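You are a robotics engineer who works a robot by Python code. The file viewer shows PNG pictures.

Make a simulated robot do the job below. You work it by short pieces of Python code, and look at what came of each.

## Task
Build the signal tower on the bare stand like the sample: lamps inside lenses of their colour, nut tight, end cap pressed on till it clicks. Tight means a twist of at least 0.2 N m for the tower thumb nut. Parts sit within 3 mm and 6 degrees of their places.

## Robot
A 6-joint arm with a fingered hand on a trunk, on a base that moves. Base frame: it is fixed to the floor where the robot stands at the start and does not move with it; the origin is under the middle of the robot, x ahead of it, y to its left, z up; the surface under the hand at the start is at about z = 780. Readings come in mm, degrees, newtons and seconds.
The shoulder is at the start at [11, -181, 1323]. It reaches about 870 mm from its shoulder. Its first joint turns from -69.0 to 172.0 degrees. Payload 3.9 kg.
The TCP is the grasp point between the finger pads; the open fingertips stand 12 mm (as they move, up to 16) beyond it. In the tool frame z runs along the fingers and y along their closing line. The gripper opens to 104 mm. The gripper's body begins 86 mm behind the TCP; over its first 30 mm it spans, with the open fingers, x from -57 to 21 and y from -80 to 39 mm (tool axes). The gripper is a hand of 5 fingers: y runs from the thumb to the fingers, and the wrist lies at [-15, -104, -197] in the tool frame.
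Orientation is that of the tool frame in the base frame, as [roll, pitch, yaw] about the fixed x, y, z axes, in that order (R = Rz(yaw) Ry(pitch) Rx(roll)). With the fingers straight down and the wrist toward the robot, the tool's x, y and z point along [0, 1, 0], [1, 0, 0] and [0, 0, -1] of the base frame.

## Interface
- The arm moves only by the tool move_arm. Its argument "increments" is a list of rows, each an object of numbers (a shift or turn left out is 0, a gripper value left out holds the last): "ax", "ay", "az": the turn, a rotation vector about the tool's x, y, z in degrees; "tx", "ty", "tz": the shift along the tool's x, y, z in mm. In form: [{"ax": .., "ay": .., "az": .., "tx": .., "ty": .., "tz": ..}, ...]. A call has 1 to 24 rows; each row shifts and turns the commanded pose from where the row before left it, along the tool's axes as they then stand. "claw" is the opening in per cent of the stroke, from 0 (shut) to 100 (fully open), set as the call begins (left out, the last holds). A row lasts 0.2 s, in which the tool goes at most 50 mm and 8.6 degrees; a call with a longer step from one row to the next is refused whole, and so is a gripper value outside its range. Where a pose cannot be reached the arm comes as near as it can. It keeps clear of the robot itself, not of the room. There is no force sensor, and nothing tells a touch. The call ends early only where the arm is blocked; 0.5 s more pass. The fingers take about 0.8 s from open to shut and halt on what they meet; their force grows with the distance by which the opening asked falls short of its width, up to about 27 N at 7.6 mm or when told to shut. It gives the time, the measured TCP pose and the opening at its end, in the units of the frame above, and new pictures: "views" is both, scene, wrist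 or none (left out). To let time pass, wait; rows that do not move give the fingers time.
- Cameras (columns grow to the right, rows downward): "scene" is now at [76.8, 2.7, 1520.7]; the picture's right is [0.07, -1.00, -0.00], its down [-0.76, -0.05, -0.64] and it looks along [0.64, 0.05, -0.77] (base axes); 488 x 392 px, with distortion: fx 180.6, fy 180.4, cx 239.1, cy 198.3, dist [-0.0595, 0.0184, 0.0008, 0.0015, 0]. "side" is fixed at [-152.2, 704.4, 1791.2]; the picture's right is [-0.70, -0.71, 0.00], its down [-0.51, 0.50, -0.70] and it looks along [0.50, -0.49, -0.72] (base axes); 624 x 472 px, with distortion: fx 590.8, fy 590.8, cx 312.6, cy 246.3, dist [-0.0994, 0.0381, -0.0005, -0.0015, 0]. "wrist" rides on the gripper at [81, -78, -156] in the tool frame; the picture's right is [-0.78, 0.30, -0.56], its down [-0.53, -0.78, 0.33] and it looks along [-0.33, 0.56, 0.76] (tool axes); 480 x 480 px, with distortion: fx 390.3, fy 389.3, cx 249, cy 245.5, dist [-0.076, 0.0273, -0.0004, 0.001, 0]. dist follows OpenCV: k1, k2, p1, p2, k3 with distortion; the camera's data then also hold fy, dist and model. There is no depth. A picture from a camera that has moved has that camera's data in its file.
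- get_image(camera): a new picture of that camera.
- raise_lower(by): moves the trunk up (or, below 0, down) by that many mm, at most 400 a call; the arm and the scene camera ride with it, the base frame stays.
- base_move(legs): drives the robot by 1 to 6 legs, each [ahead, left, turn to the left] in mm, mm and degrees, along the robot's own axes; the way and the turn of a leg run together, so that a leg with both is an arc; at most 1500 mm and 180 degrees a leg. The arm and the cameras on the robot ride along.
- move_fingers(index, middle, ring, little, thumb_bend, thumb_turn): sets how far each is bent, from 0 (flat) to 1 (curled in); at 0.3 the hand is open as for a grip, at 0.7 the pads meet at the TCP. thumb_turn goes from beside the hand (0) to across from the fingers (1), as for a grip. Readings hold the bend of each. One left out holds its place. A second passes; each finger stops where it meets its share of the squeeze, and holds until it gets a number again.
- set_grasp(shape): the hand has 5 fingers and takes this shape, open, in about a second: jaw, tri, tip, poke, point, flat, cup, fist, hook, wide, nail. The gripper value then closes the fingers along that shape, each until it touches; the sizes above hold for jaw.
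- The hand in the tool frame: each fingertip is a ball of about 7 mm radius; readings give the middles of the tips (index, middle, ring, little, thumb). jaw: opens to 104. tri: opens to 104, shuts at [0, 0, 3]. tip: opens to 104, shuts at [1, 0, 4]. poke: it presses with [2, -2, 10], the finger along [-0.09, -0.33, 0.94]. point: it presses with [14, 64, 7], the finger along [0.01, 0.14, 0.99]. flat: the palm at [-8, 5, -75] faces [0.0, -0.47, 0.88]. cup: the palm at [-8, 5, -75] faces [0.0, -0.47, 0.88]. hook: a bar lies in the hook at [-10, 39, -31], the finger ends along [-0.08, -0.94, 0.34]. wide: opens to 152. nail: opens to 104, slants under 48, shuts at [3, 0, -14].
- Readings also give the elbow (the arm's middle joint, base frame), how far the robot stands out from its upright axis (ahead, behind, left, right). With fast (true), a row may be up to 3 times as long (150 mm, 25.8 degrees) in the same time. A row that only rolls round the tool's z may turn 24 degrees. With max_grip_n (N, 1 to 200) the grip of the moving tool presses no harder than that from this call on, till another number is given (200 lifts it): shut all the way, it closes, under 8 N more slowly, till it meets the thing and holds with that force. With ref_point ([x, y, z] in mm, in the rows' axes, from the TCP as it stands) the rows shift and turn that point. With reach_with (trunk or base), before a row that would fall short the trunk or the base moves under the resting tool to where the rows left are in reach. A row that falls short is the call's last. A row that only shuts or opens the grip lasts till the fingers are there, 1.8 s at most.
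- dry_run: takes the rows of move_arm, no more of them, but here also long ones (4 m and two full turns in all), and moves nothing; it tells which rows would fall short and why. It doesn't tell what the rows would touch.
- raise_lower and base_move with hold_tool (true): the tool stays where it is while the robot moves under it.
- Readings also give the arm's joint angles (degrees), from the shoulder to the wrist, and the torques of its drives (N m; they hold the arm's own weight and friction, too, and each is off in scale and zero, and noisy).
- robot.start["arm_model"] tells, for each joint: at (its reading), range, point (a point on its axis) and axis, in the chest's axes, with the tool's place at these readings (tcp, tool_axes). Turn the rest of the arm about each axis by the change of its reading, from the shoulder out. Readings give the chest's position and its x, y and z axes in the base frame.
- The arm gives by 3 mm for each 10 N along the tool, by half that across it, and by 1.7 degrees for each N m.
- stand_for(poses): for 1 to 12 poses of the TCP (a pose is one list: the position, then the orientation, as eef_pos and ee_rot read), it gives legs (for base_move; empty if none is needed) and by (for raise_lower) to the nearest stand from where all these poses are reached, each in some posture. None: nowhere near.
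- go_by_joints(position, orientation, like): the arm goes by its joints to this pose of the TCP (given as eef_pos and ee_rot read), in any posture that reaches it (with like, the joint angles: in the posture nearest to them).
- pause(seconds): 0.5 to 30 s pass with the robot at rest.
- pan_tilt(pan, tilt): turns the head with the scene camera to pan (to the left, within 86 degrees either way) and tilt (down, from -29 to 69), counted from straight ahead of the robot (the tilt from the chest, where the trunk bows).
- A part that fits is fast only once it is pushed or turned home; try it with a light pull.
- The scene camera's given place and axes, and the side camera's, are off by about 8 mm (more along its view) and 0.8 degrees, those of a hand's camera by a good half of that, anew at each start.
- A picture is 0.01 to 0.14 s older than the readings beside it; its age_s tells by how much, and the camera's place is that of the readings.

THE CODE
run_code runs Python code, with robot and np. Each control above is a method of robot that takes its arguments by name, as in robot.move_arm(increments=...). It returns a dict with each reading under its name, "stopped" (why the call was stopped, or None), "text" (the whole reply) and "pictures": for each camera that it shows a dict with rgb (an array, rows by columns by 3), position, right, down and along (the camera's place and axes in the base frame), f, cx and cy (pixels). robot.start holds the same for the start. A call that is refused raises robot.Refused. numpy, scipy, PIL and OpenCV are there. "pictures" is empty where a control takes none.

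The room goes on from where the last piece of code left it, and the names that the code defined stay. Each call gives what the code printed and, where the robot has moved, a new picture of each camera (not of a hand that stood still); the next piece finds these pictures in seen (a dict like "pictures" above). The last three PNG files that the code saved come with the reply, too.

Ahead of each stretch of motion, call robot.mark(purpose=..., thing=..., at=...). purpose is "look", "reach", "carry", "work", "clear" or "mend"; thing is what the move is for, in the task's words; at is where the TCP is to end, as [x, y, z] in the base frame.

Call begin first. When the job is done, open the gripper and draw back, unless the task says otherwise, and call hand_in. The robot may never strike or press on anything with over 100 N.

Request:
begin()

```text
The code runs in /workdir/runs/start0.
time_s: 0.0
eef_pos: [493.2, -254.3, 1065.7]
ee_rot: [-179.9, -0.1, 90.0]
grip_width: 103.6
shape: jaw
bend: [0.3, 0.3, 0.3, 0.3, 0.3, 0.97]
fingertips: [[6.0, 58.2, 2.8], [-11.0, 59.1, 3.9], [-28.2, 59.0, 0.3], [-43.5, 56.8, -18.4], [0.1, -58.7, 2.0]]
joint angles: [25.6, 6.6, 0.0, 117.7, 6.6, -105.9, 3.1]
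joint torques: [11.9, 2.53, -0.57, 5.25, -0.47, 0.69, -0.05]
elbow: [177.8, -221.6, 1038.7]
trunk travel left (down, up): [-425.0, 32.0]
robot x, y, heading: [3.9, -0.8, 0.1]
stands out: [569.0, 284.0, 284.0, 318.0]
chest position: [-28.3, -4.2, 1322.8]
chest axes: [[1.0, 0.0, -0.0044], [0.0, 1.0, 0.0023], [0.0044, -0.0023, 1.0]]
head pan, tilt: [4.2, 49.8]
at 0 s; pictures: scene, wrist, side
```

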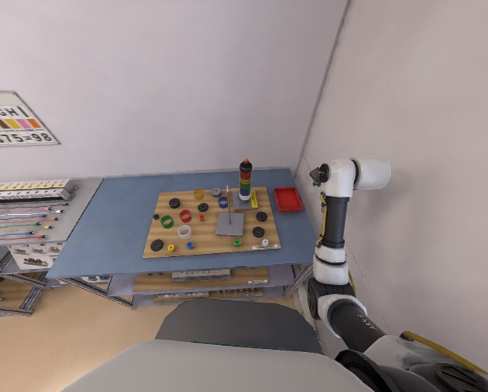

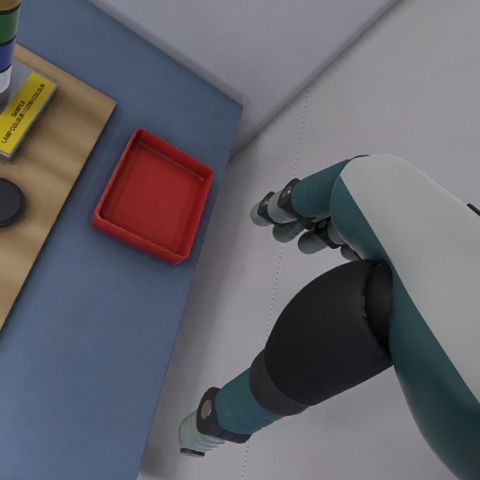

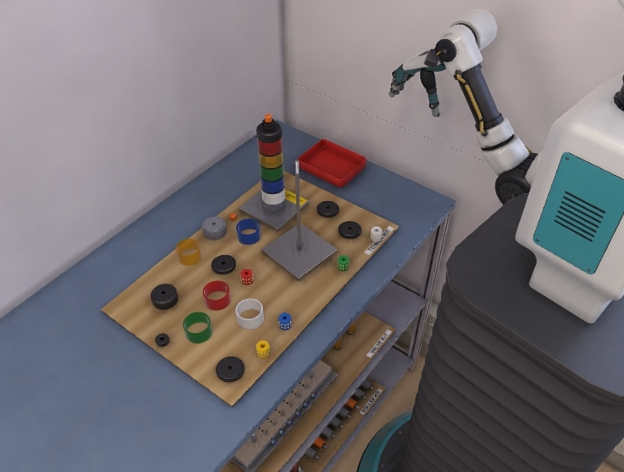

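```python
import cv2, numpy as np
from PIL import Image
S=robot.start
print(S.keys())
for k,v in S.items():
    if k not in('pictures','text'): print(k,v)
for k,p in S['pictures'].items():
    print(k,{a:(b if a!='rgb' else b.shape) for a,b in p.items()})
def crop(p,x0,y0,x1,y1,s,name):
    im=p['rgb'][y0:y1,x0:x1]
    im=cv2.resize(im,None,fx=s,fy=s,interpolation=cv2.INTER_CUBIC)
    Image.fromarray(im).save(name)
crop(S['pictures']['side'],90,100,410,420,4,'side0.png')
crop(S['pictures']['scene'],130,145,320,270,7,'scene0.png')
```

```text
dict_keys(['stopped', 'text', 'time_s', 'eef_pos', 'ee_rot', 'grip_width', 'shape', 'bend', 'fingertips', 'joint angles', 'joint torques', 'elbow', 'trunk travel left (down, up)', 'robot x, y, heading', 'stands out', 'chest position', 'chest axes', 'head pan, tilt', 'pictures', 'arm_model'])
stopped None
time_s 0.0
eef_pos [493.2, -254.3, 1065.7]
ee_rot [-179.9, -0.1, 90.0]
grip_width 103.6
shape jaw
bend [0.3, 0.3, 0.3, 0.3, 0.3, 0.97]
fingertips [[6.0, 58.2, 2.8], [-11.0, 59.1, 3.9], [-28.2, 59.0, 0.3], [-43.5, 56.8, -18.4], [0.1, -58.7, 2.0]]
joint angles [25.6, 6.6, 0.0, 117.7, 6.6, -105.9, 3.1]
joint torques [11.9, 2.53, -0.57, 5.25, -0.47, 0.69, -0.05]
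elbow [177.8, -221.6, 1038.7]
trunk travel left (down, up) [-425.0, 32.0]
robot x, y, heading [3.9, -0.8, 0.1]
stands out [569.0, 284.0, 284.0, 318.0]
chest position [-28.3, -4.2, 1322.8]
chest axes [[1.0, 0.0, -0.0044], [0.0, 1.0, 0.0023], [0.0044, -0.0023, 1.0]]
head pan, tilt [4.2, 49.8]
arm_model {'at': [25.58, 6.56, 0.0, 117.7, 6.64, -105.91, 3.13], 'range': [[-66.0, 170.0], [-23.0, 147.0], [0.0, 0.0], [2.0, 144.0], [-164.0, 164.0], [-115.0, 115.0], [-172.0, 172.0]], 'point': [[38.8, -108.6, 1.3], [38.8, -178.3, 1.5], [81.5, -189.9, -87.4], [207.9, -216.8, -281.9], [289.9, -214.5, -222.1], [415.9, -264.8, -55.2], [449.2, -265.0, -98.9]], 'axis': [[0.0, -1.0, 0.0023], [-0.9016, -0.001, -0.4326], [0.0, 0.0, 0.0], [-0.0495, -0.9932, 0.1053], [0.5985, 0.0549, 0.7992], [0.0433, -0.9984, 0.0362], [0.6052, -0.0027, -0.796]], 'slides': [False, False, False, False, False, False, False], 'tcp': [521.2, -250.5, -252.0], 'tool_axes': [[0.0003, 1.0, -0.0032], [1.0, -0.0003, 0.0043], [0.0043, -0.0032, -1.0]]}
scene {'position': array([  76.8,    2.7, 1520.7]), 'right': array([ 0.073 , -0.9973, -0.0026]), 'down': array([-0.764 , -0.0543, -0.6429]), 'along': array([ 0.641 ,  0.0489, -0.766 ]), 'f': 180.6, 'cx': 239.1, 'cy': 198.3, 'fy': 180.4, 'dist': array([-0.0595,  0.0184,  0.0008,  0.0015,  0.    ]), 'model': 'radial', 'age_s': 0.043, 'rgb': (392, 488, 3)}
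wrist {'position': array([ 417.1, -175. , 1220.9]), 'right': array([ 0.2954, -0.7771,  0.5558]), 'down': array([-0.7777, -0.5336, -0.3325]), 'along': array([ 0.5549, -0.334 , -0.7619]), 'f': 390.3, 'cx': 249.0, 'cy': 245.5, 'fy': 389.3, 'dist': array([-0.076 ,  0.0273, -0.0004,  0.001 ,  0.    ]), 'model': 'radial', 'age_s': 0.05, 'rgb': (480, 480, 3)}
side {'position': array([-152.2,  704.4, 1791.2]), 'right': array([-0.7022, -0.712 ,  0.    ]), 'down': array([-0.5114,  0.5044, -0.6957]), 'along': array([ 0.4953, -0.4885, -0.7183]), 'f': 590.8, 'cx': 312.6, 'cy': 246.3, 'fy': 590.8, 'dist': array([-0.0994,  0.0381, -0.0005, -0.0015,  0.    ]), 'model': 'radial', 'age_s': 0.03, 'rgb': (472, 624, 3)}
at 0 s; pictures: side0.png, scene0.png
```

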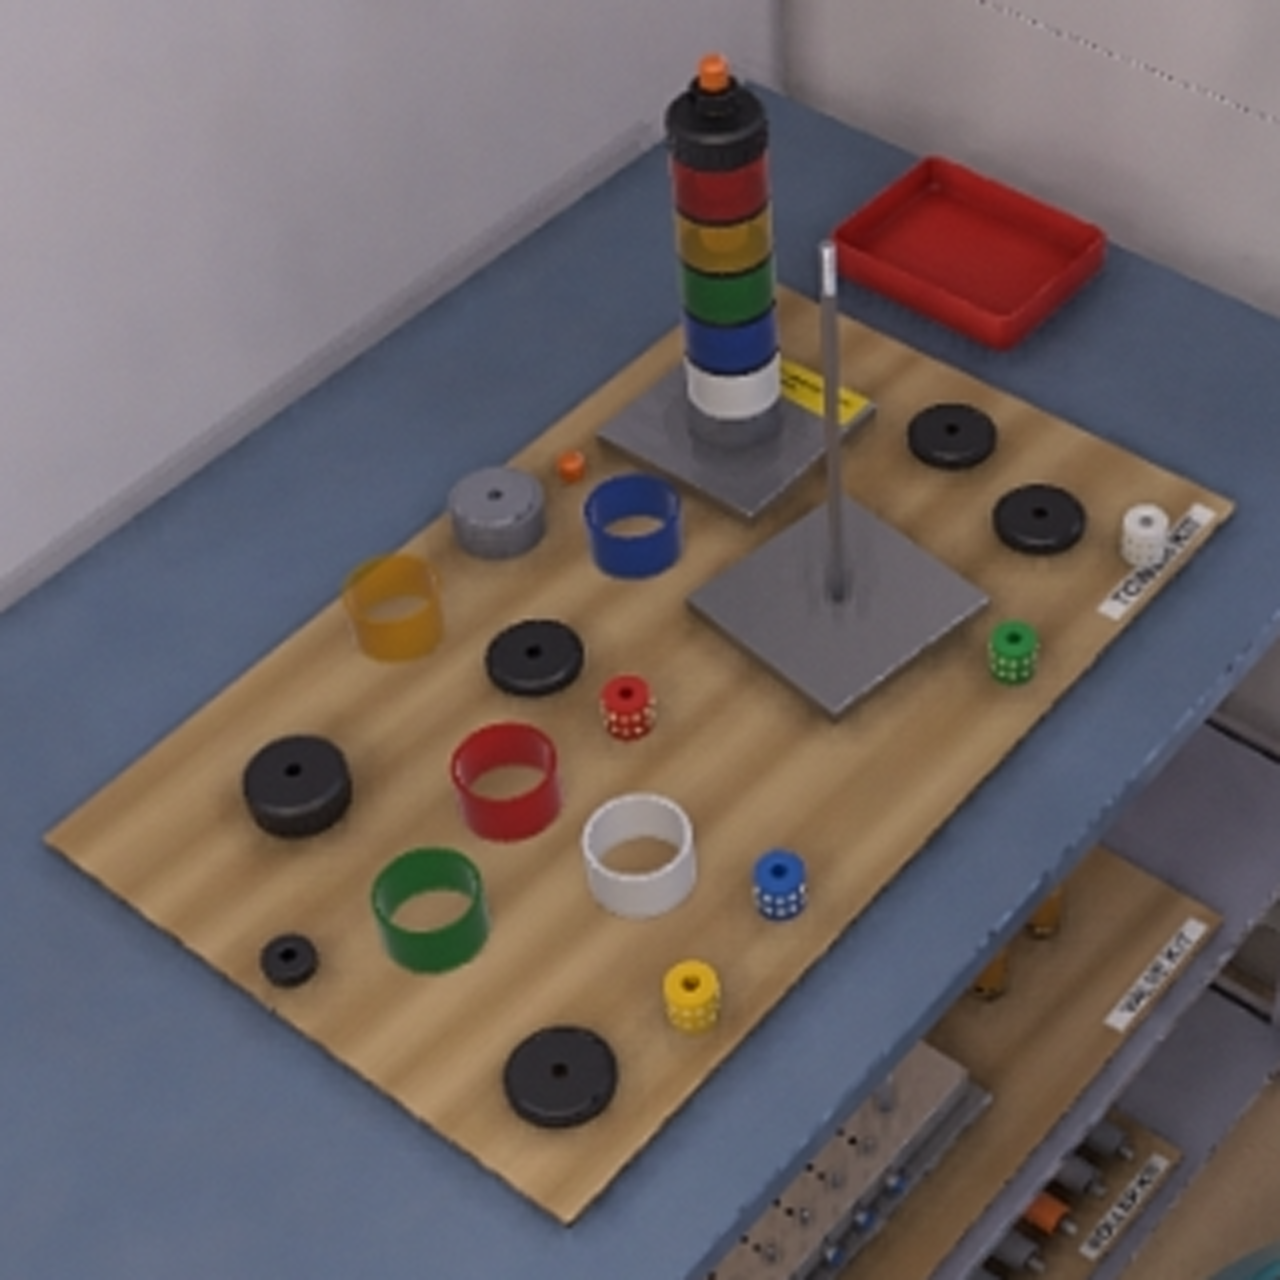

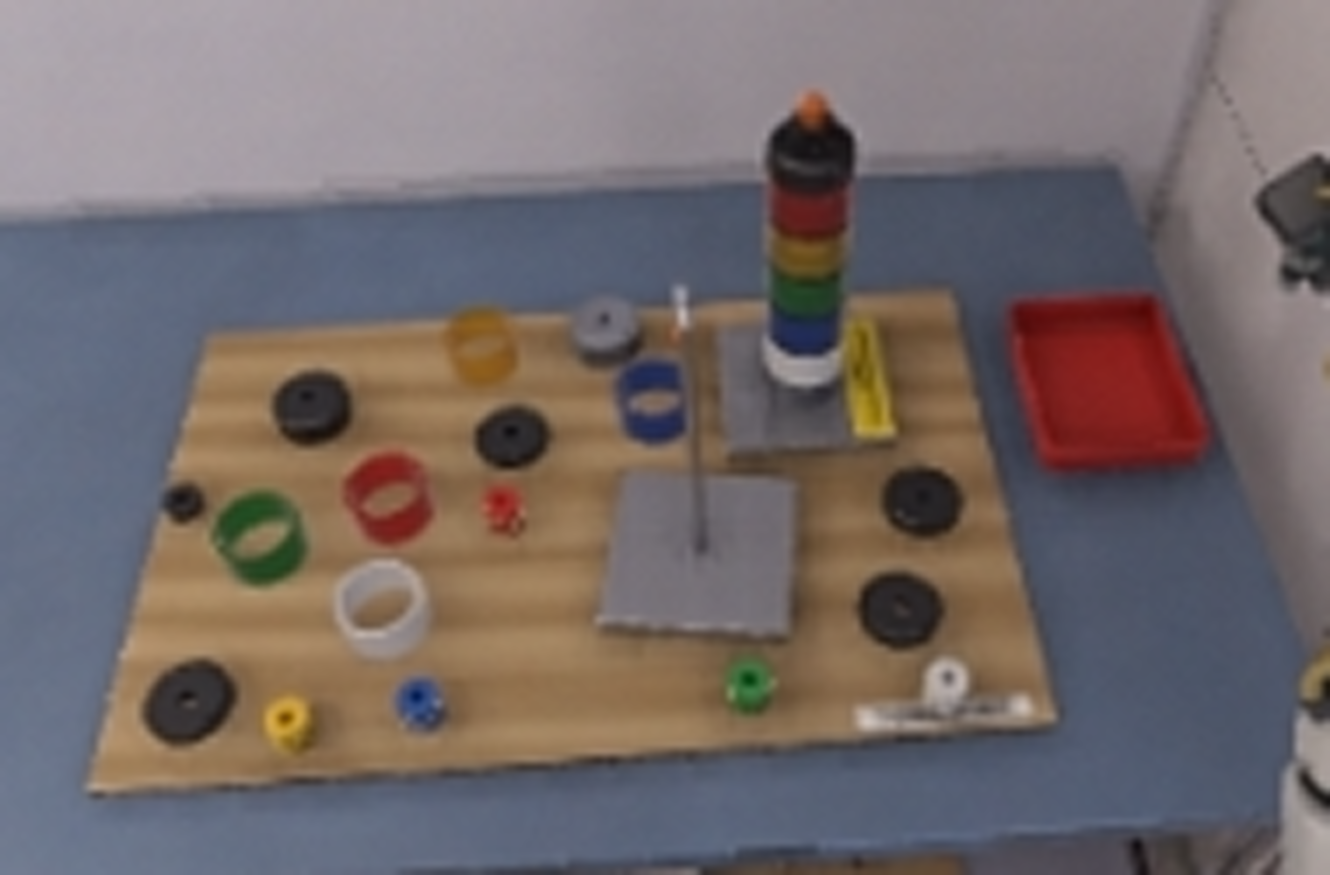

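```python
from scipy.spatial.transform import Rotation as Rot
from scipy.optimize import least_squares
def camR(p):
    R=np.array([p['right'],p['down'],p['along']],float)
    U,_,Vt=np.linalg.svd(R); return U@Vt
def Kof(p): return np.array([[p['f'],0,p['cx']],[0,p.get('fy',p['f']),p['cy']],[0,0,1.]])
def proj(p,X):
    X=np.atleast_2d(np.array(X,float)); c=(X-p['position'])@camR(p).T
    x=c[:,0]/c[:,2]; y=c[:,1]/c[:,2]; k1,k2,p1,p2,k3=p['dist']; r2=x*x+y*y
    d=1+k1*r2+k2*r2*r2+k3*r2**3
    xd=x*d+2*p1*x*y+p2*(r2+2*x*x); yd=y*d+p1*(r2+2*y*y)+2*p2*x*y
    return np.stack([p['f']*xd+p['cx'],p.get('fy',p['f'])*yd+p['cy']],1)
def ray(p,uv):
    uv=np.array(uv,float).reshape(-1,1,2)
    n=cv2.undistortPointsIter(uv,Kof(p),np.array(p['dist'],float),None,None,(3,50,1e-9)).reshape(-1,2)
    d=np.c_[n,np.ones(len(n))]@camR(p); return d/np.linalg.norm(d,axis=1,keepdims=True)
def onz(p,uv,z):
    d=ray(p,uv); t=(z-p['position'][2])/d[:,2]; return (p['position']+d*t[:,None]).squeeze()
def tri(obs):
    A=np.zeros((3,3));b=np.zeros(3)
    for p,uv in obs:
        d=ray(p,uv)[0];M=np.eye(3)-np.outer(d,d);A+=M;b+=M@p['position']
    X=np.linalg.solve(A,b)
    return X,[np.round(proj(p,X)[0]-uv,1) for p,uv in obs]
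def avg(cam,n=6):
    ps=[robot.get_image(camera=cam)['pictures'][cam] for i in range(n)]
    p=dict(ps[-1]); p['rgb']=np.mean([q['rgb'].astype(float) for q in ps],0).round().astype(np.uint8); return p
sd0=avg('side',8); sc0=avg('scene',8); wr0=avg('wrist',4)
f_sd=lambda u,v:((u+.5)/4-.5+90,(v+.5)/4-.5+100)
f_sc=lambda u,v:((u+.5)/7-.5+130,(v+.5)/7-.5+145)
pts={'rodtop':((828,246),(680,290)),'rodbase':((838,597),(701,549)),'samplecap':((713,63),(812,98)),
'foot':((495,495),(604,318)),'top':((293,770),(308,396)),'nut':((288,955),(181,498)),
'd1':((534,652),(511,431)),'d2':((952,429),(923,496)),'d3':((1040,513),(902,606)),'d4':((560,1071),(187,697)),
'lampW':((1146,521),(947,677)),'lampG':((1014,638),(750,679)),'lampR':((626,693),(501,501)),'lampB':((779,871),(417,696)),'lampY':((691,984),(286,717)),
'cap':((571,460),(677,332)),
'lensW':((638,838),(381,597)),'lensR':((504,764),(387,485)),'lensG':((428,890),(258,526)),'lensY':((392,590),(480,334)),'lensB':((633,510),(653,388)),
'bc1':((45,838),(208,335)),'bc2':((569,1222),(88,793)),'bc3':((1236,505),(1058,720)),
'st1':((689,600),(624,471)),'st2':((835,712),(599,624)),'st3':((988,599),(790,633))}
P0={}
for k,(a,b) in pts.items():
    X,e=tri([(sd0,f_sd(*a)),(sc0,f_sc(*b))]);P0[k]=X;print(k,X.round(1),e)
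crop(sd0,230,105,330,235,9,'a.png')
crop(wr0,0,0,120,240,5,'b.png')
crop(sd0,140,200,300,390,7,'c.png')
```

```text
rodtop [ 518.8   79.2 1071.6] [array([2.6, 4.5]), array([ 0.1, -2.9])]
rodbase [517.2  79.5 829.2] [array([2.3, 2.6]), array([-0. , -1.7])]
samplecap [ 671.7   20.1 1077. ] [array([1.9, 4.6]), array([ 0.3, -2.6])]
foot [709.6 171.7 836.6] [array([2.2, 3.5]), array([ 0.1, -1.8])]
top [623.8 373.6 831.5] [array([2.6, 3.5]), array([ 0. , -1.8])]
nut [536.8 440.  820.2] [array([2.6, 3.2]), array([ 0. , -1.7])]
d1 [610.3 224.3 820.8] [array([2.3, 3. ]), array([ 0. , -1.7])]
d2 [567.3 -63.4 832.5] [array([2.2, 2.7]), array([-0. , -1.8])]
d3 [482.6 -49.7 831.7] [array([2.2, 2.3]), array([-0.1, -1.7])]
d4 [393.5 383.4 816.9] [array([2.3, 2.3]), array([ 0. , -1.5])]
lampW [425.4 -74.6 849.6] [array([1.9, 1.8]), array([-0.2, -1.5])]
lampG [420.1  39.9 842.2] [array([2.1, 2. ]), array([-0.1, -1.6])]
lampR [540.8 214.6 835.5] [array([2.4, 2.9]), array([ 0. , -1.7])]
lampB [397.5 235.7 835.2] [array([2.2, 2.2]), array([-0. , -1.6])]
lampY [379.2 311.3 831.9] [array([2.2, 2.2]), array([ 0. , -1.5])]
cap [706.8 117.1 829.5] [array([2.4, 3.7]), array([ 0.1, -2. ])]
lensW [461.2 274.2 837.2] [array([2.3, 2.5]), array([ 0. , -1.6])]
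lensR [546.5 293.1 837.2] [array([2.4, 3. ]), array([ 0. , -1.7])]
lensG [509.2 370.7 835.7] [array([2.6, 3.1]), array([ 0. , -1.8])]
lensY [687.8 260.8 837.1] [array([2.6, 3.8]), array([ 0.1, -2. ])]
lensB [639.4 125.4 842.4] [array([2.2, 3.2]), array([ 0. , -1.8])]
bc1 [700.1 486.6 803.9] [array([2.6, 3.7]), array([ 0. , -1.7])]
bc2 [334.  428.1 804.1] [array([2.6, 2.4]), array([ 0.1, -1.6])]
bc3 [ 412.4 -141.9  826.9] [array([1.6, 1.4]), array([-0.2, -1.2])]
st1 [577.7 138.7 825.1] [array([2.1, 2.7]), array([ 0. , -1.6])]
st2 [459.3 137.4 826. ] [array([2.3, 2.4]), array([-0.1, -1.7])]
st3 [459.9  18.6 827.6] [array([1.9, 2. ]), array([-0.1, -1.5])]
at 0 s; pictures: a.png, b.png, c.png
```

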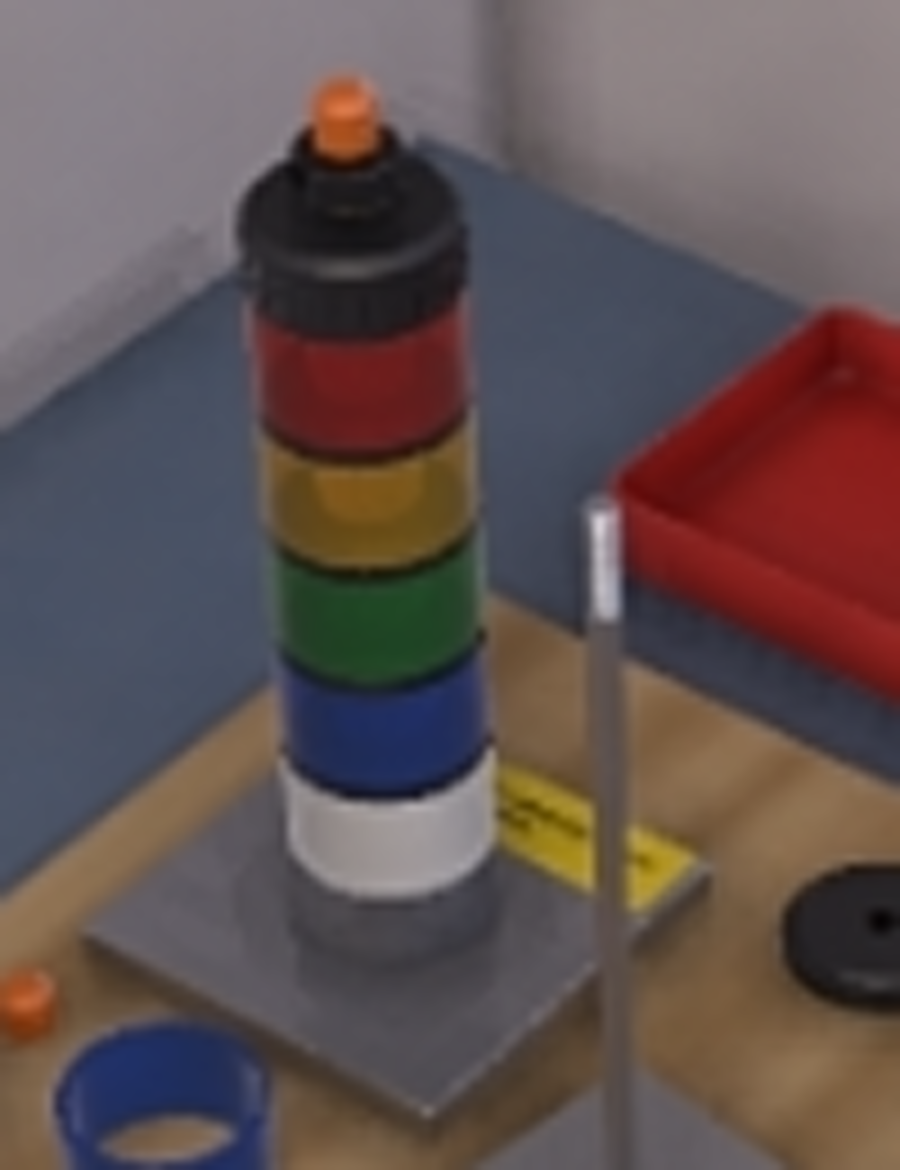

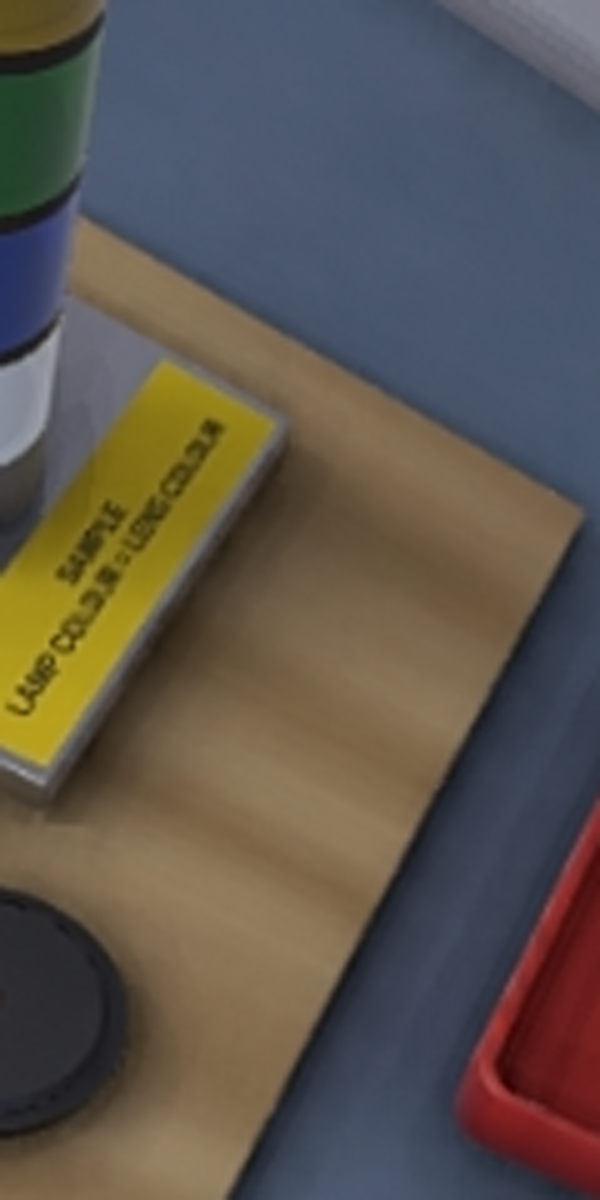

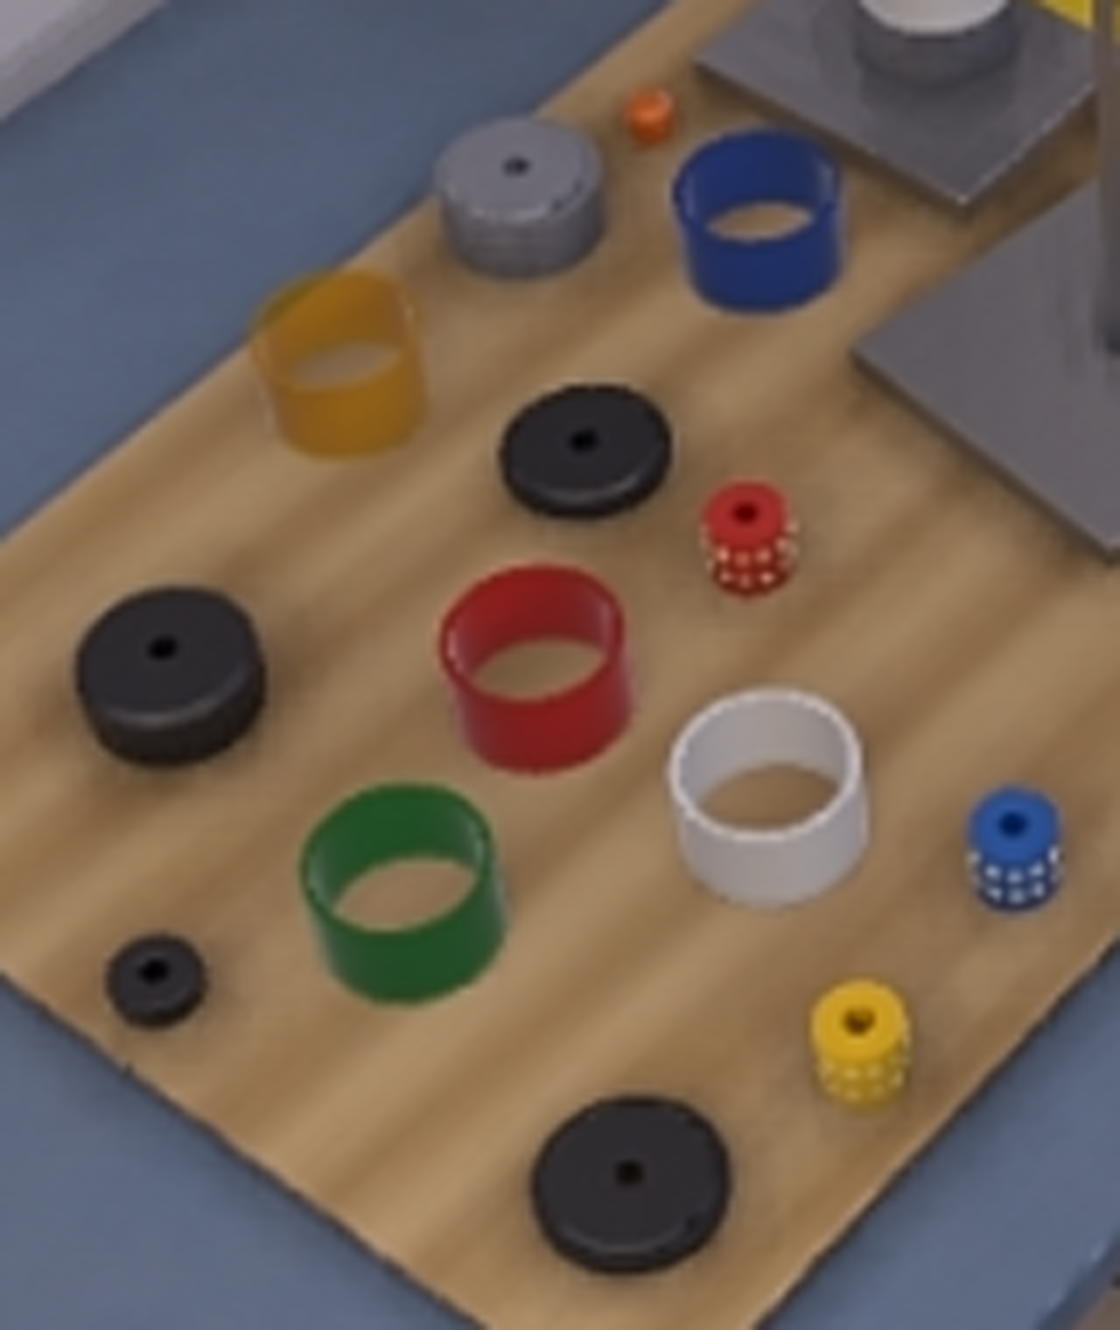

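```python
def gcrop(p,x0,y0,x1,y1,s,name=None,step=10,pts=None,gain=1.0,gamma=1.0):
    im=p['rgb'][y0:y1,x0:x1].astype(np.float32)/255
    im=(np.clip(im*gain,0,1)**gamma*255).astype(np.uint8)
    im=cv2.resize(im,None,fx=s,fy=s,interpolation=cv2.INTER_CUBIC).copy()
    for x in range((x0//step+1)*step,x1,step):
        u=int((x-x0+.5)*s-.5); cv2.line(im,(u,0),(u,8),(255,255,0),1); cv2.putText(im,str(x),(u-12,20),0,0.4,(255,255,0),1)
    for y in range((y0//step+1)*step,y1,step):
        v=int((y-y0+.5)*s-.5); cv2.line(im,(0,v),(8,v),(255,255,0),1); cv2.putText(im,str(y),(10,v+4),0,0.4,(255,255,0),1)
    if pts is not None:
        for q in np.array(pts).reshape(-1,2):
            cv2.circle(im,(int(round((q[0]-x0+.5)*s-.5)),int(round((q[1]-y0+.5)*s-.5))),1,(0,255,0),-1)
    if name: Image.fromarray(im).save(name)
    return im
R0=Rot.from_euler('xyz',S['ee_rot'],degrees=True).as_matrix()
tips=np.array(S['fingertips'])@R0.T+S['eef_pos']
gcrop(sd0,370,0,560,220,6,'a.png',step=20,pts=proj(sd0,tips),gamma=.8)
gcrop(wr0,0,0,300,300,4,'b.png',step=20)
gcrop(sd0,260,110,470,290,6,'c.png',step=20)
print(proj(sd0,tips),proj(wr0,tips))
```

```text
[[393.28102532 100.03982056]
 [397.66013258  97.55116367]
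 [402.57068932  93.46369519]
 [408.33501454  84.30752529]
 [436.09979989 119.49648388]] [[264.57985944 222.85772963]
 [286.2170512  238.5923818 ]
 [311.72421921 252.34815789]
 [352.85956558 259.10199508]
 [198.46268552 443.65198804]]
at 0 s; pictures: a.png, b.png, c.png
```

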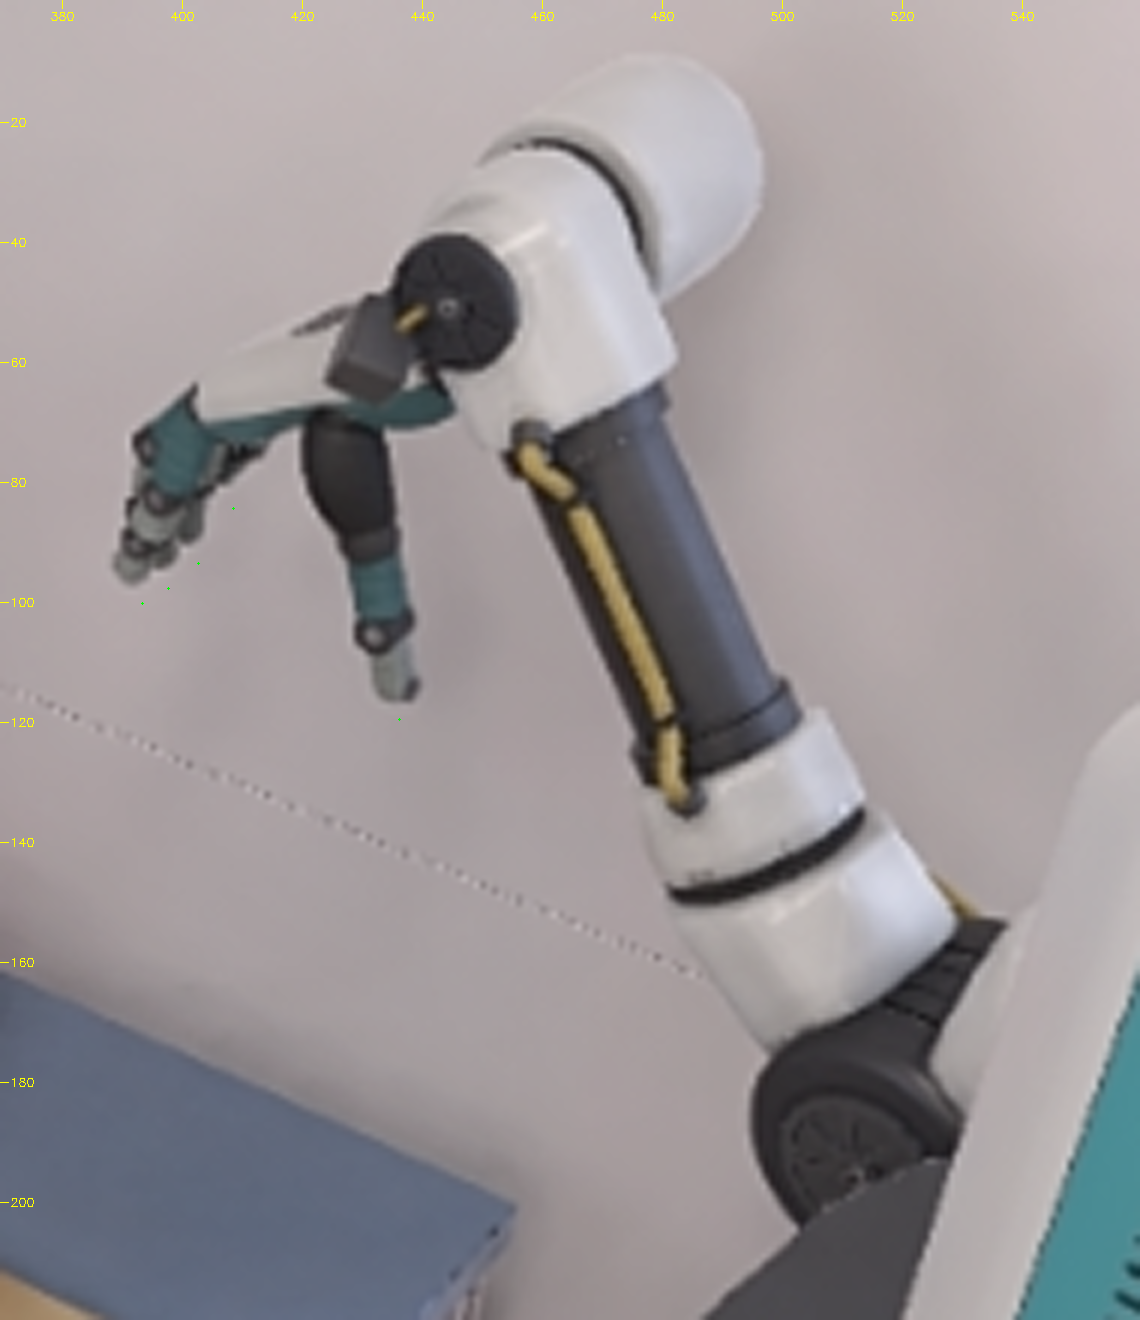

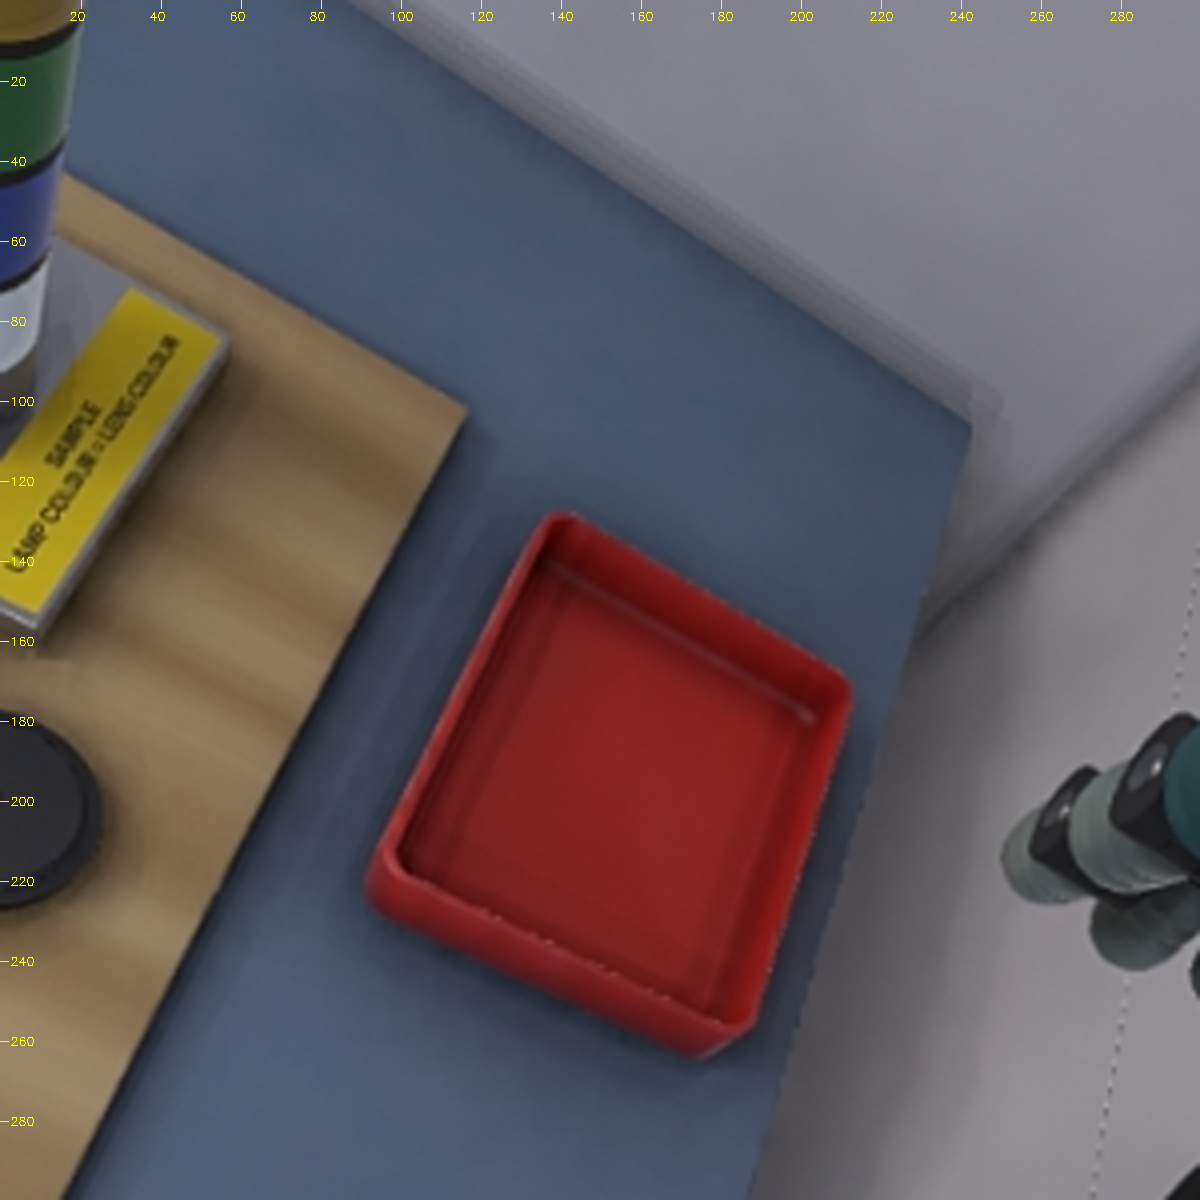

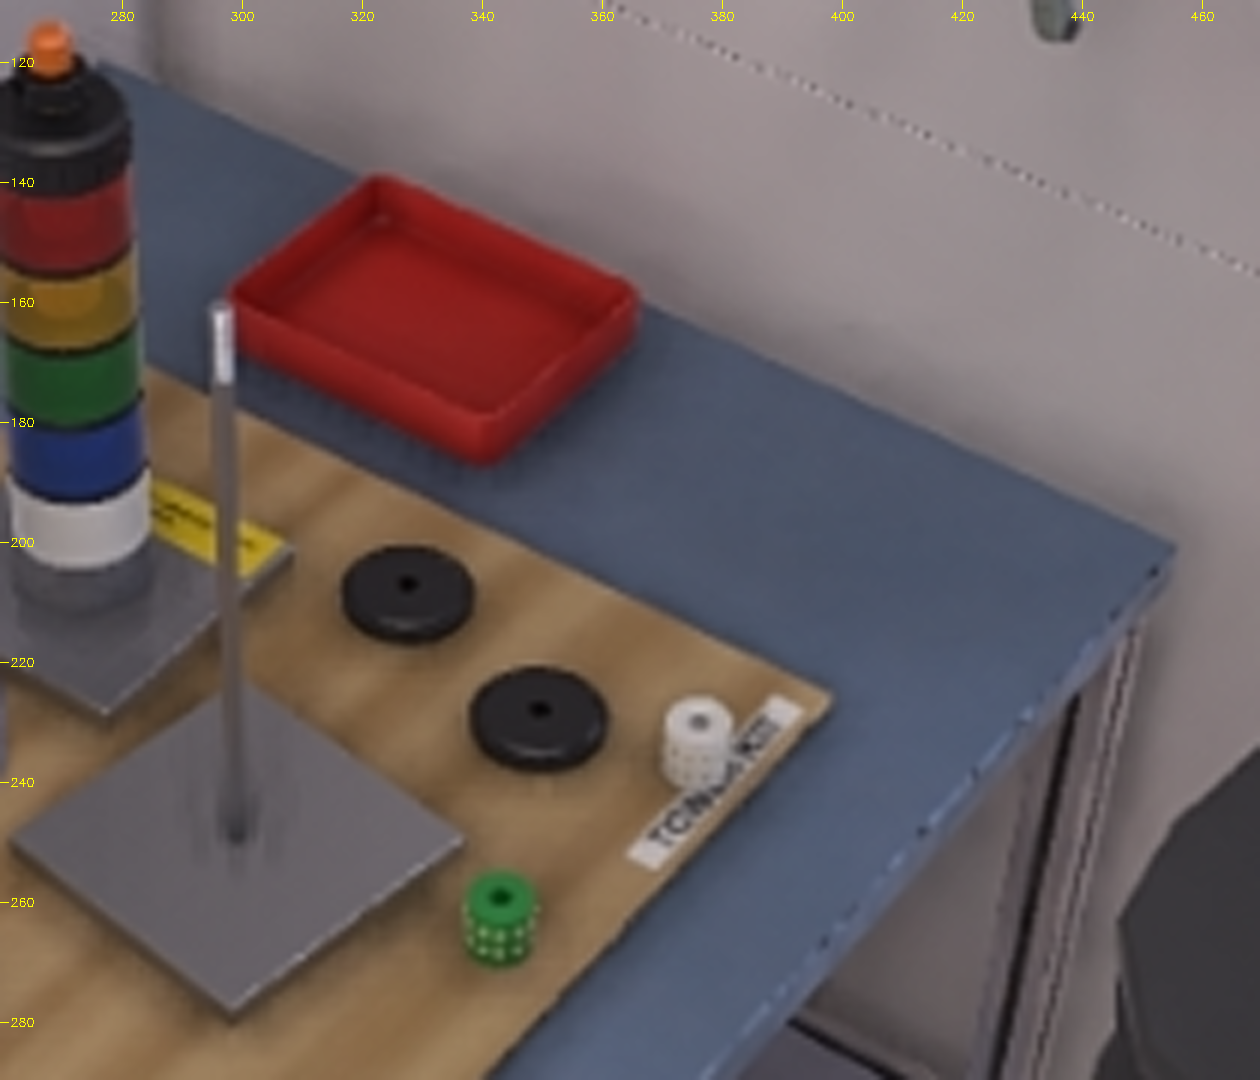

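```python
def uc(x0,y0,s): return lambda u,v:((u+.5)/s-.5+x0,(v+.5)/s-.5+y0)
fa=uc(370,0,6); fb=uc(0,0,4); fc=uc(260,110,6)
OB=[]
for k,(a,b) in pts.items():
    OB+= [(k,'sd',f_sd(*a)),(k,'sc',f_sc(*b))]
OB+=[('tabFR','wr',fb(971,427)),('tabFR','sd',fc(101,61)),('tabFR','sc',f_sc(1117,166)),
('bc4','wr',fb(467,410)),('bc4','sc',f_sc(952,289)),
('sp3','wr',fb(35,625)),('sp3','sd',fc(294,551)),('sp3','sc',f_sc(897,439)),
('tr1','wr',fb(554,516)),('tr1','sd',fc(232,296)),('tr1','sc',f_sc(1011,301)),
('tr2','wr',fb(848,684)),('tr2','sd',fc(380,177)),('tr2','sc',f_sc(1158,296)),
('tr3','wr',fb(751,1025)),('tr3','sd',fc(636,292)),('tr3','sc',f_sc(1208,447)),
('tr4','wr',fb(394,868)),('tr4','sd',fc(490,421)),('tr4','sc',f_sc(1043,456)),
('tabNR','sd',fc(1177,546)),
('tipI','sd',fa(132,566)),('tipT','sd',fa(396,684)),('tipI','wr',fb(1048,858)),('tipM','wr',fb(1136,926))]
cams={'sd':sd0,'sc':sc0,'wr':wr0}
def adj(p,d):
    q=dict(p); Rm=Rot.from_rotvec(np.radians(d[3:6])).as_matrix()
    q['position']=p['position']+d[:3]
    for a in('right','down','along'): q[a]=Rm@p[a]
    return q
known={'tipI':tips[0],'tipM':tips[1],'tipT':tips[4]}
names=sorted({o[0] for o in OB}-set(known))
X0=[]
for n in names:
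    o=[(cams[c],uv) for k,c,uv in OB if k==n]
    X0.append(tri(o)[0] if len(o)>1 else onz(o[0][0],o[0][1],780))
groups=[['bc1','bc2','bc3','bc4'],['d1','d2','d3','d4'],['lampW','lampG','lampR','lampB','lampY'],['lensW','lensR','lensG','lensY','lensB'],['st1','st2','st3','rodbase','sp3'],['tr1','tr2','tr3','tr4'],['tabFR','tabNR']]
def res(x):
    C={c:adj(cams[c],x[6*i:6*i+6]) for i,c in enumerate(cams)}
    P=dict(zip(names,x[18:].reshape(-1,3))); P.update(known)
    r=[]
    for k,c,uv in OB: r+=list((proj(C[c],P[k])[0]-uv)/(2 if k.startswith('tip') and c=='wr' else 0.7 if k[:2] in('tr','ti') else 0.35))
    for i,(sp,sr) in enumerate([(6,.6),(6,.6),(3,.35)]): r+=list(x[6*i:6*i+3]/sp)+list(x[6*i+3:6*i+6]/sr)
    for g in groups:
        z=np.array([P[k][2] for k in g]); r+=list((z-z.mean())/0.3)
    r+=list((P['rodtop']-P['rodbase'])[:2]/0.5)
    r+=[(P['tabFR'][2]-780)/5,(P['bc1'][2]-P['tabFR'][2]-4)/3]
    return np.array(r)
sol=least_squares(res,np.r_[np.zeros(18),np.ravel(X0)])
print(sol.cost,sol.x[:18].reshape(3,6).round(2))
P1=dict(zip(names,sol.x[18:].reshape(-1,3)))
for k in names: print(k,P1[k].round(1))
SD=adj(sd0,sol.x[:6]); SC=adj(sc0,sol.x[6:12])
```

```text
21.69759674992174 [[ 2.01  0.08 -5.7   0.28  0.22 -0.24]
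 [-0.01 -8.38  8.42 -0.12 -0.14 -0.48]
 [-4.75 -2.05  0.31 -0.28 -0.07 -0.02]]
bc1 [717.  485.  785.7]
bc2 [342.7 428.8 785.7]
bc3 [ 430.2 -165.9  785.7]
bc4 [ 803.7 -108.4  785.7]
cap [728.3 106.3 804.4]
d1 [626.8 217.9 797.9]
d2 [589.6 -82.4 797.9]
d3 [500.9 -66.7 797.9]
d4 [403.2 382.8 797.9]
foot [729.4 162.7 813.1]
lampB [408.4 231.6 812.5]
lampG [434.2  28.3 812.5]
lampR [555.9 208.5 812.5]
lampW [443.1 -94.2 812.5]
lampY [388.4 309.5 812.5]
lensB [658.9 115.2 816.6]
lensG [522.4 368.6 816.6]
lensR [560.6 289.1 816.6]
lensW [473.  270.7 816.6]
lensY [706.1 254.7 816.6]
nut [549.8 439.1 802.4]
rodbase [534.9  68.4 799.5]
rodtop [ 534.9   68.5 1053.8]
samplecap [ 689.4    7.2 1060.4]
sp3 [637.  -62.6 799.4]
st1 [594.4 129.8 799.4]
st2 [473.6 129.3 799.4]
st3 [473.9   6.9 799.4]
tabFR [ 979.2 -266.6  778.3]
tabNR [ 389.2 -349.2  778.3]
top [639.5 370.6 812.7]
tr1 [ 769.4 -153.3  807.2]
tr2 [ 786.4 -265.9  807.2]
tr3 [ 647.5 -287.8  807.2]
tr4 [ 628.8 -174.3  807.2]
at 0 s; pictures: none, as the robot has not moved
```

```python
def circ(c,r,z,n=48):
    t=np.linspace(0,2*np.pi,n,endpoint=False); return np.c_[c[0]+r*np.cos(t),c[1]+r*np.sin(t),np.full(n,z)]
ZB=785.7
pp=[]
for k,r in [('lensW',27),('lensR',27),('lensG',27),('lensB',27),('lensY',27),('foot',27),('top',27),('d1',27),('d4',27),('nut',13),('lampY',13),('lampB',13),('lampR',13),('cap',7)]:
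    pp+= list(proj(SD,circ(P1[k],r,P1[k][2],24)))+list(proj(SD,circ(P1[k],r,ZB,24)))
gcrop(sd0,140,200,300,390,7,'a.png',pts=pp,gamma=.7)
pp=[]
for z in (799.5,823,859,895,931,967,1003,1025): pp+=list(proj(SD,circ(P1['samplecap'],27,z,24)))
gcrop(sd0,230,105,330,235,9,'b.png',pts=pp,gamma=.7)
AM=S['arm_model']; q0=np.array(AM['at']); JP=np.array(AM['point']); JA=np.array(AM['axis']); JR=np.array(AM['range'])
T0=np.eye(4); T0[:3,:3]=np.array(AM['tool_axes']).T; T0[:3,3]=AM['tcp']
U,_,Vt=np.linalg.svd(T0[:3,:3]); T0[:3,:3]=U@Vt
JI=[0,1,3,4,5,6]
def rodr(a,th):
    K=np.array([[0,-a[2],a[1]],[a[2],0,-a[0]],[-a[1],a[0],0]]); return np.eye(3)+np.sin(th)*K+(1-np.cos(th))*K@K
JAn={i:JA[i]/np.linalg.norm(JA[i]) for i in JI}
def fk(q,full=False):
    T=np.eye(4); pts_=[];ax=[]
    for i in JI:
        pts_.append(T[:3,:3]@JP[i]+T[:3,3]); ax.append(T[:3,:3]@JAn[i])
        Rm=rodr(JAn[i],np.radians(q[i]-q0[i])); M=np.eye(4); M[:3,:3]=Rm; M[:3,3]=JP[i]-Rm@JP[i]; T=T@M
    T=T@T0
    return (T,np.array(pts_),np.array(ax)) if full else T
def ik(Tc,qs,it=40):
    q=np.array(qs,float).copy()
    for _ in range(it):
        T,p,a=fk(q,True); e=np.r_[Tc[:3,3]-T[:3,3],200*Rot.from_matrix(Tc[:3,:3]@T[:3,:3].T).as_rotvec()]
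        if np.linalg.norm(e)<0.05: break
        J=np.r_[np.cross(a,T[:3,3]-p).T,200*a.T]
        dq=np.linalg.solve(J.T@J+25*np.eye(6),J.T@e); m=np.abs(dq).max()
        if m>0.4: dq*=0.4/m
        q[JI]+=np.degrees(dq); q=np.clip(q,JR[:,0],JR[:,1])
    return q,np.linalg.norm(e)
Rd=np.array([[0,1,0],[1,0,0],[0,0,-1.]])
def Rg(yaw,tilt):
    return Rot.from_euler('z',yaw,degrees=True).as_matrix()@Rot.from_euler('x',tilt,degrees=True).as_matrix()@Rd
print(Rg(0,28).round(2))
def mkT(R,p):
    T=np.eye(4);T[:3,:3]=R;T[:3,3]=p;return T
def chestT(bx,by,h,dz):
    Rz=Rot.from_euler('z',h,degrees=True).as_matrix(); return mkT(Rz,np.array([bx,by,0])+Rz@[-32.2,-3.4,1322.8+dz])
T,p,a=fk(q0,True); Ti=np.linalg.inv(T)
print('joint pts in tool',(p@Ti[:3,:3].T+Ti[:3,3]).round(0),(a@Ti[:3,:3].T).round(2))
def eul(R): return Rot.from_matrix(R).as_euler('xyz',degrees=True).tolist()
print(robot.stand_for(poses=[list(P1[k])+eul(Rg(-45,28)) for k in ('foot','nut','lampW','d4','cap')]+[[535,68,1100]+eul(Rg(-45,28))]))
```

```text
[[ 0.    1.    0.  ]
 [ 0.88  0.    0.47]
 [ 0.47  0.   -0.88]]
joint pts in tool [[ 141. -481. -256.]
 [  71. -481. -256.]
 [  34. -313.   28.]
 [  36. -231.  -31.]
 [ -15. -104. -197.]
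 [ -15.  -71. -153.]] [[-1.    0.    0.  ]
 [ 0.   -0.9   0.43]
 [-0.99 -0.05 -0.1 ]
 [ 0.05  0.6  -0.8 ]
 [-1.    0.04 -0.03]
 [ 0.    0.6   0.8 ]]
{'stopped': None, 'text': 'legs: None\nby: None', 'legs': None, 'by': None, 'pictures': {}}
at 0 s; pictures: scene, wrist, side, a.png, b.png
```

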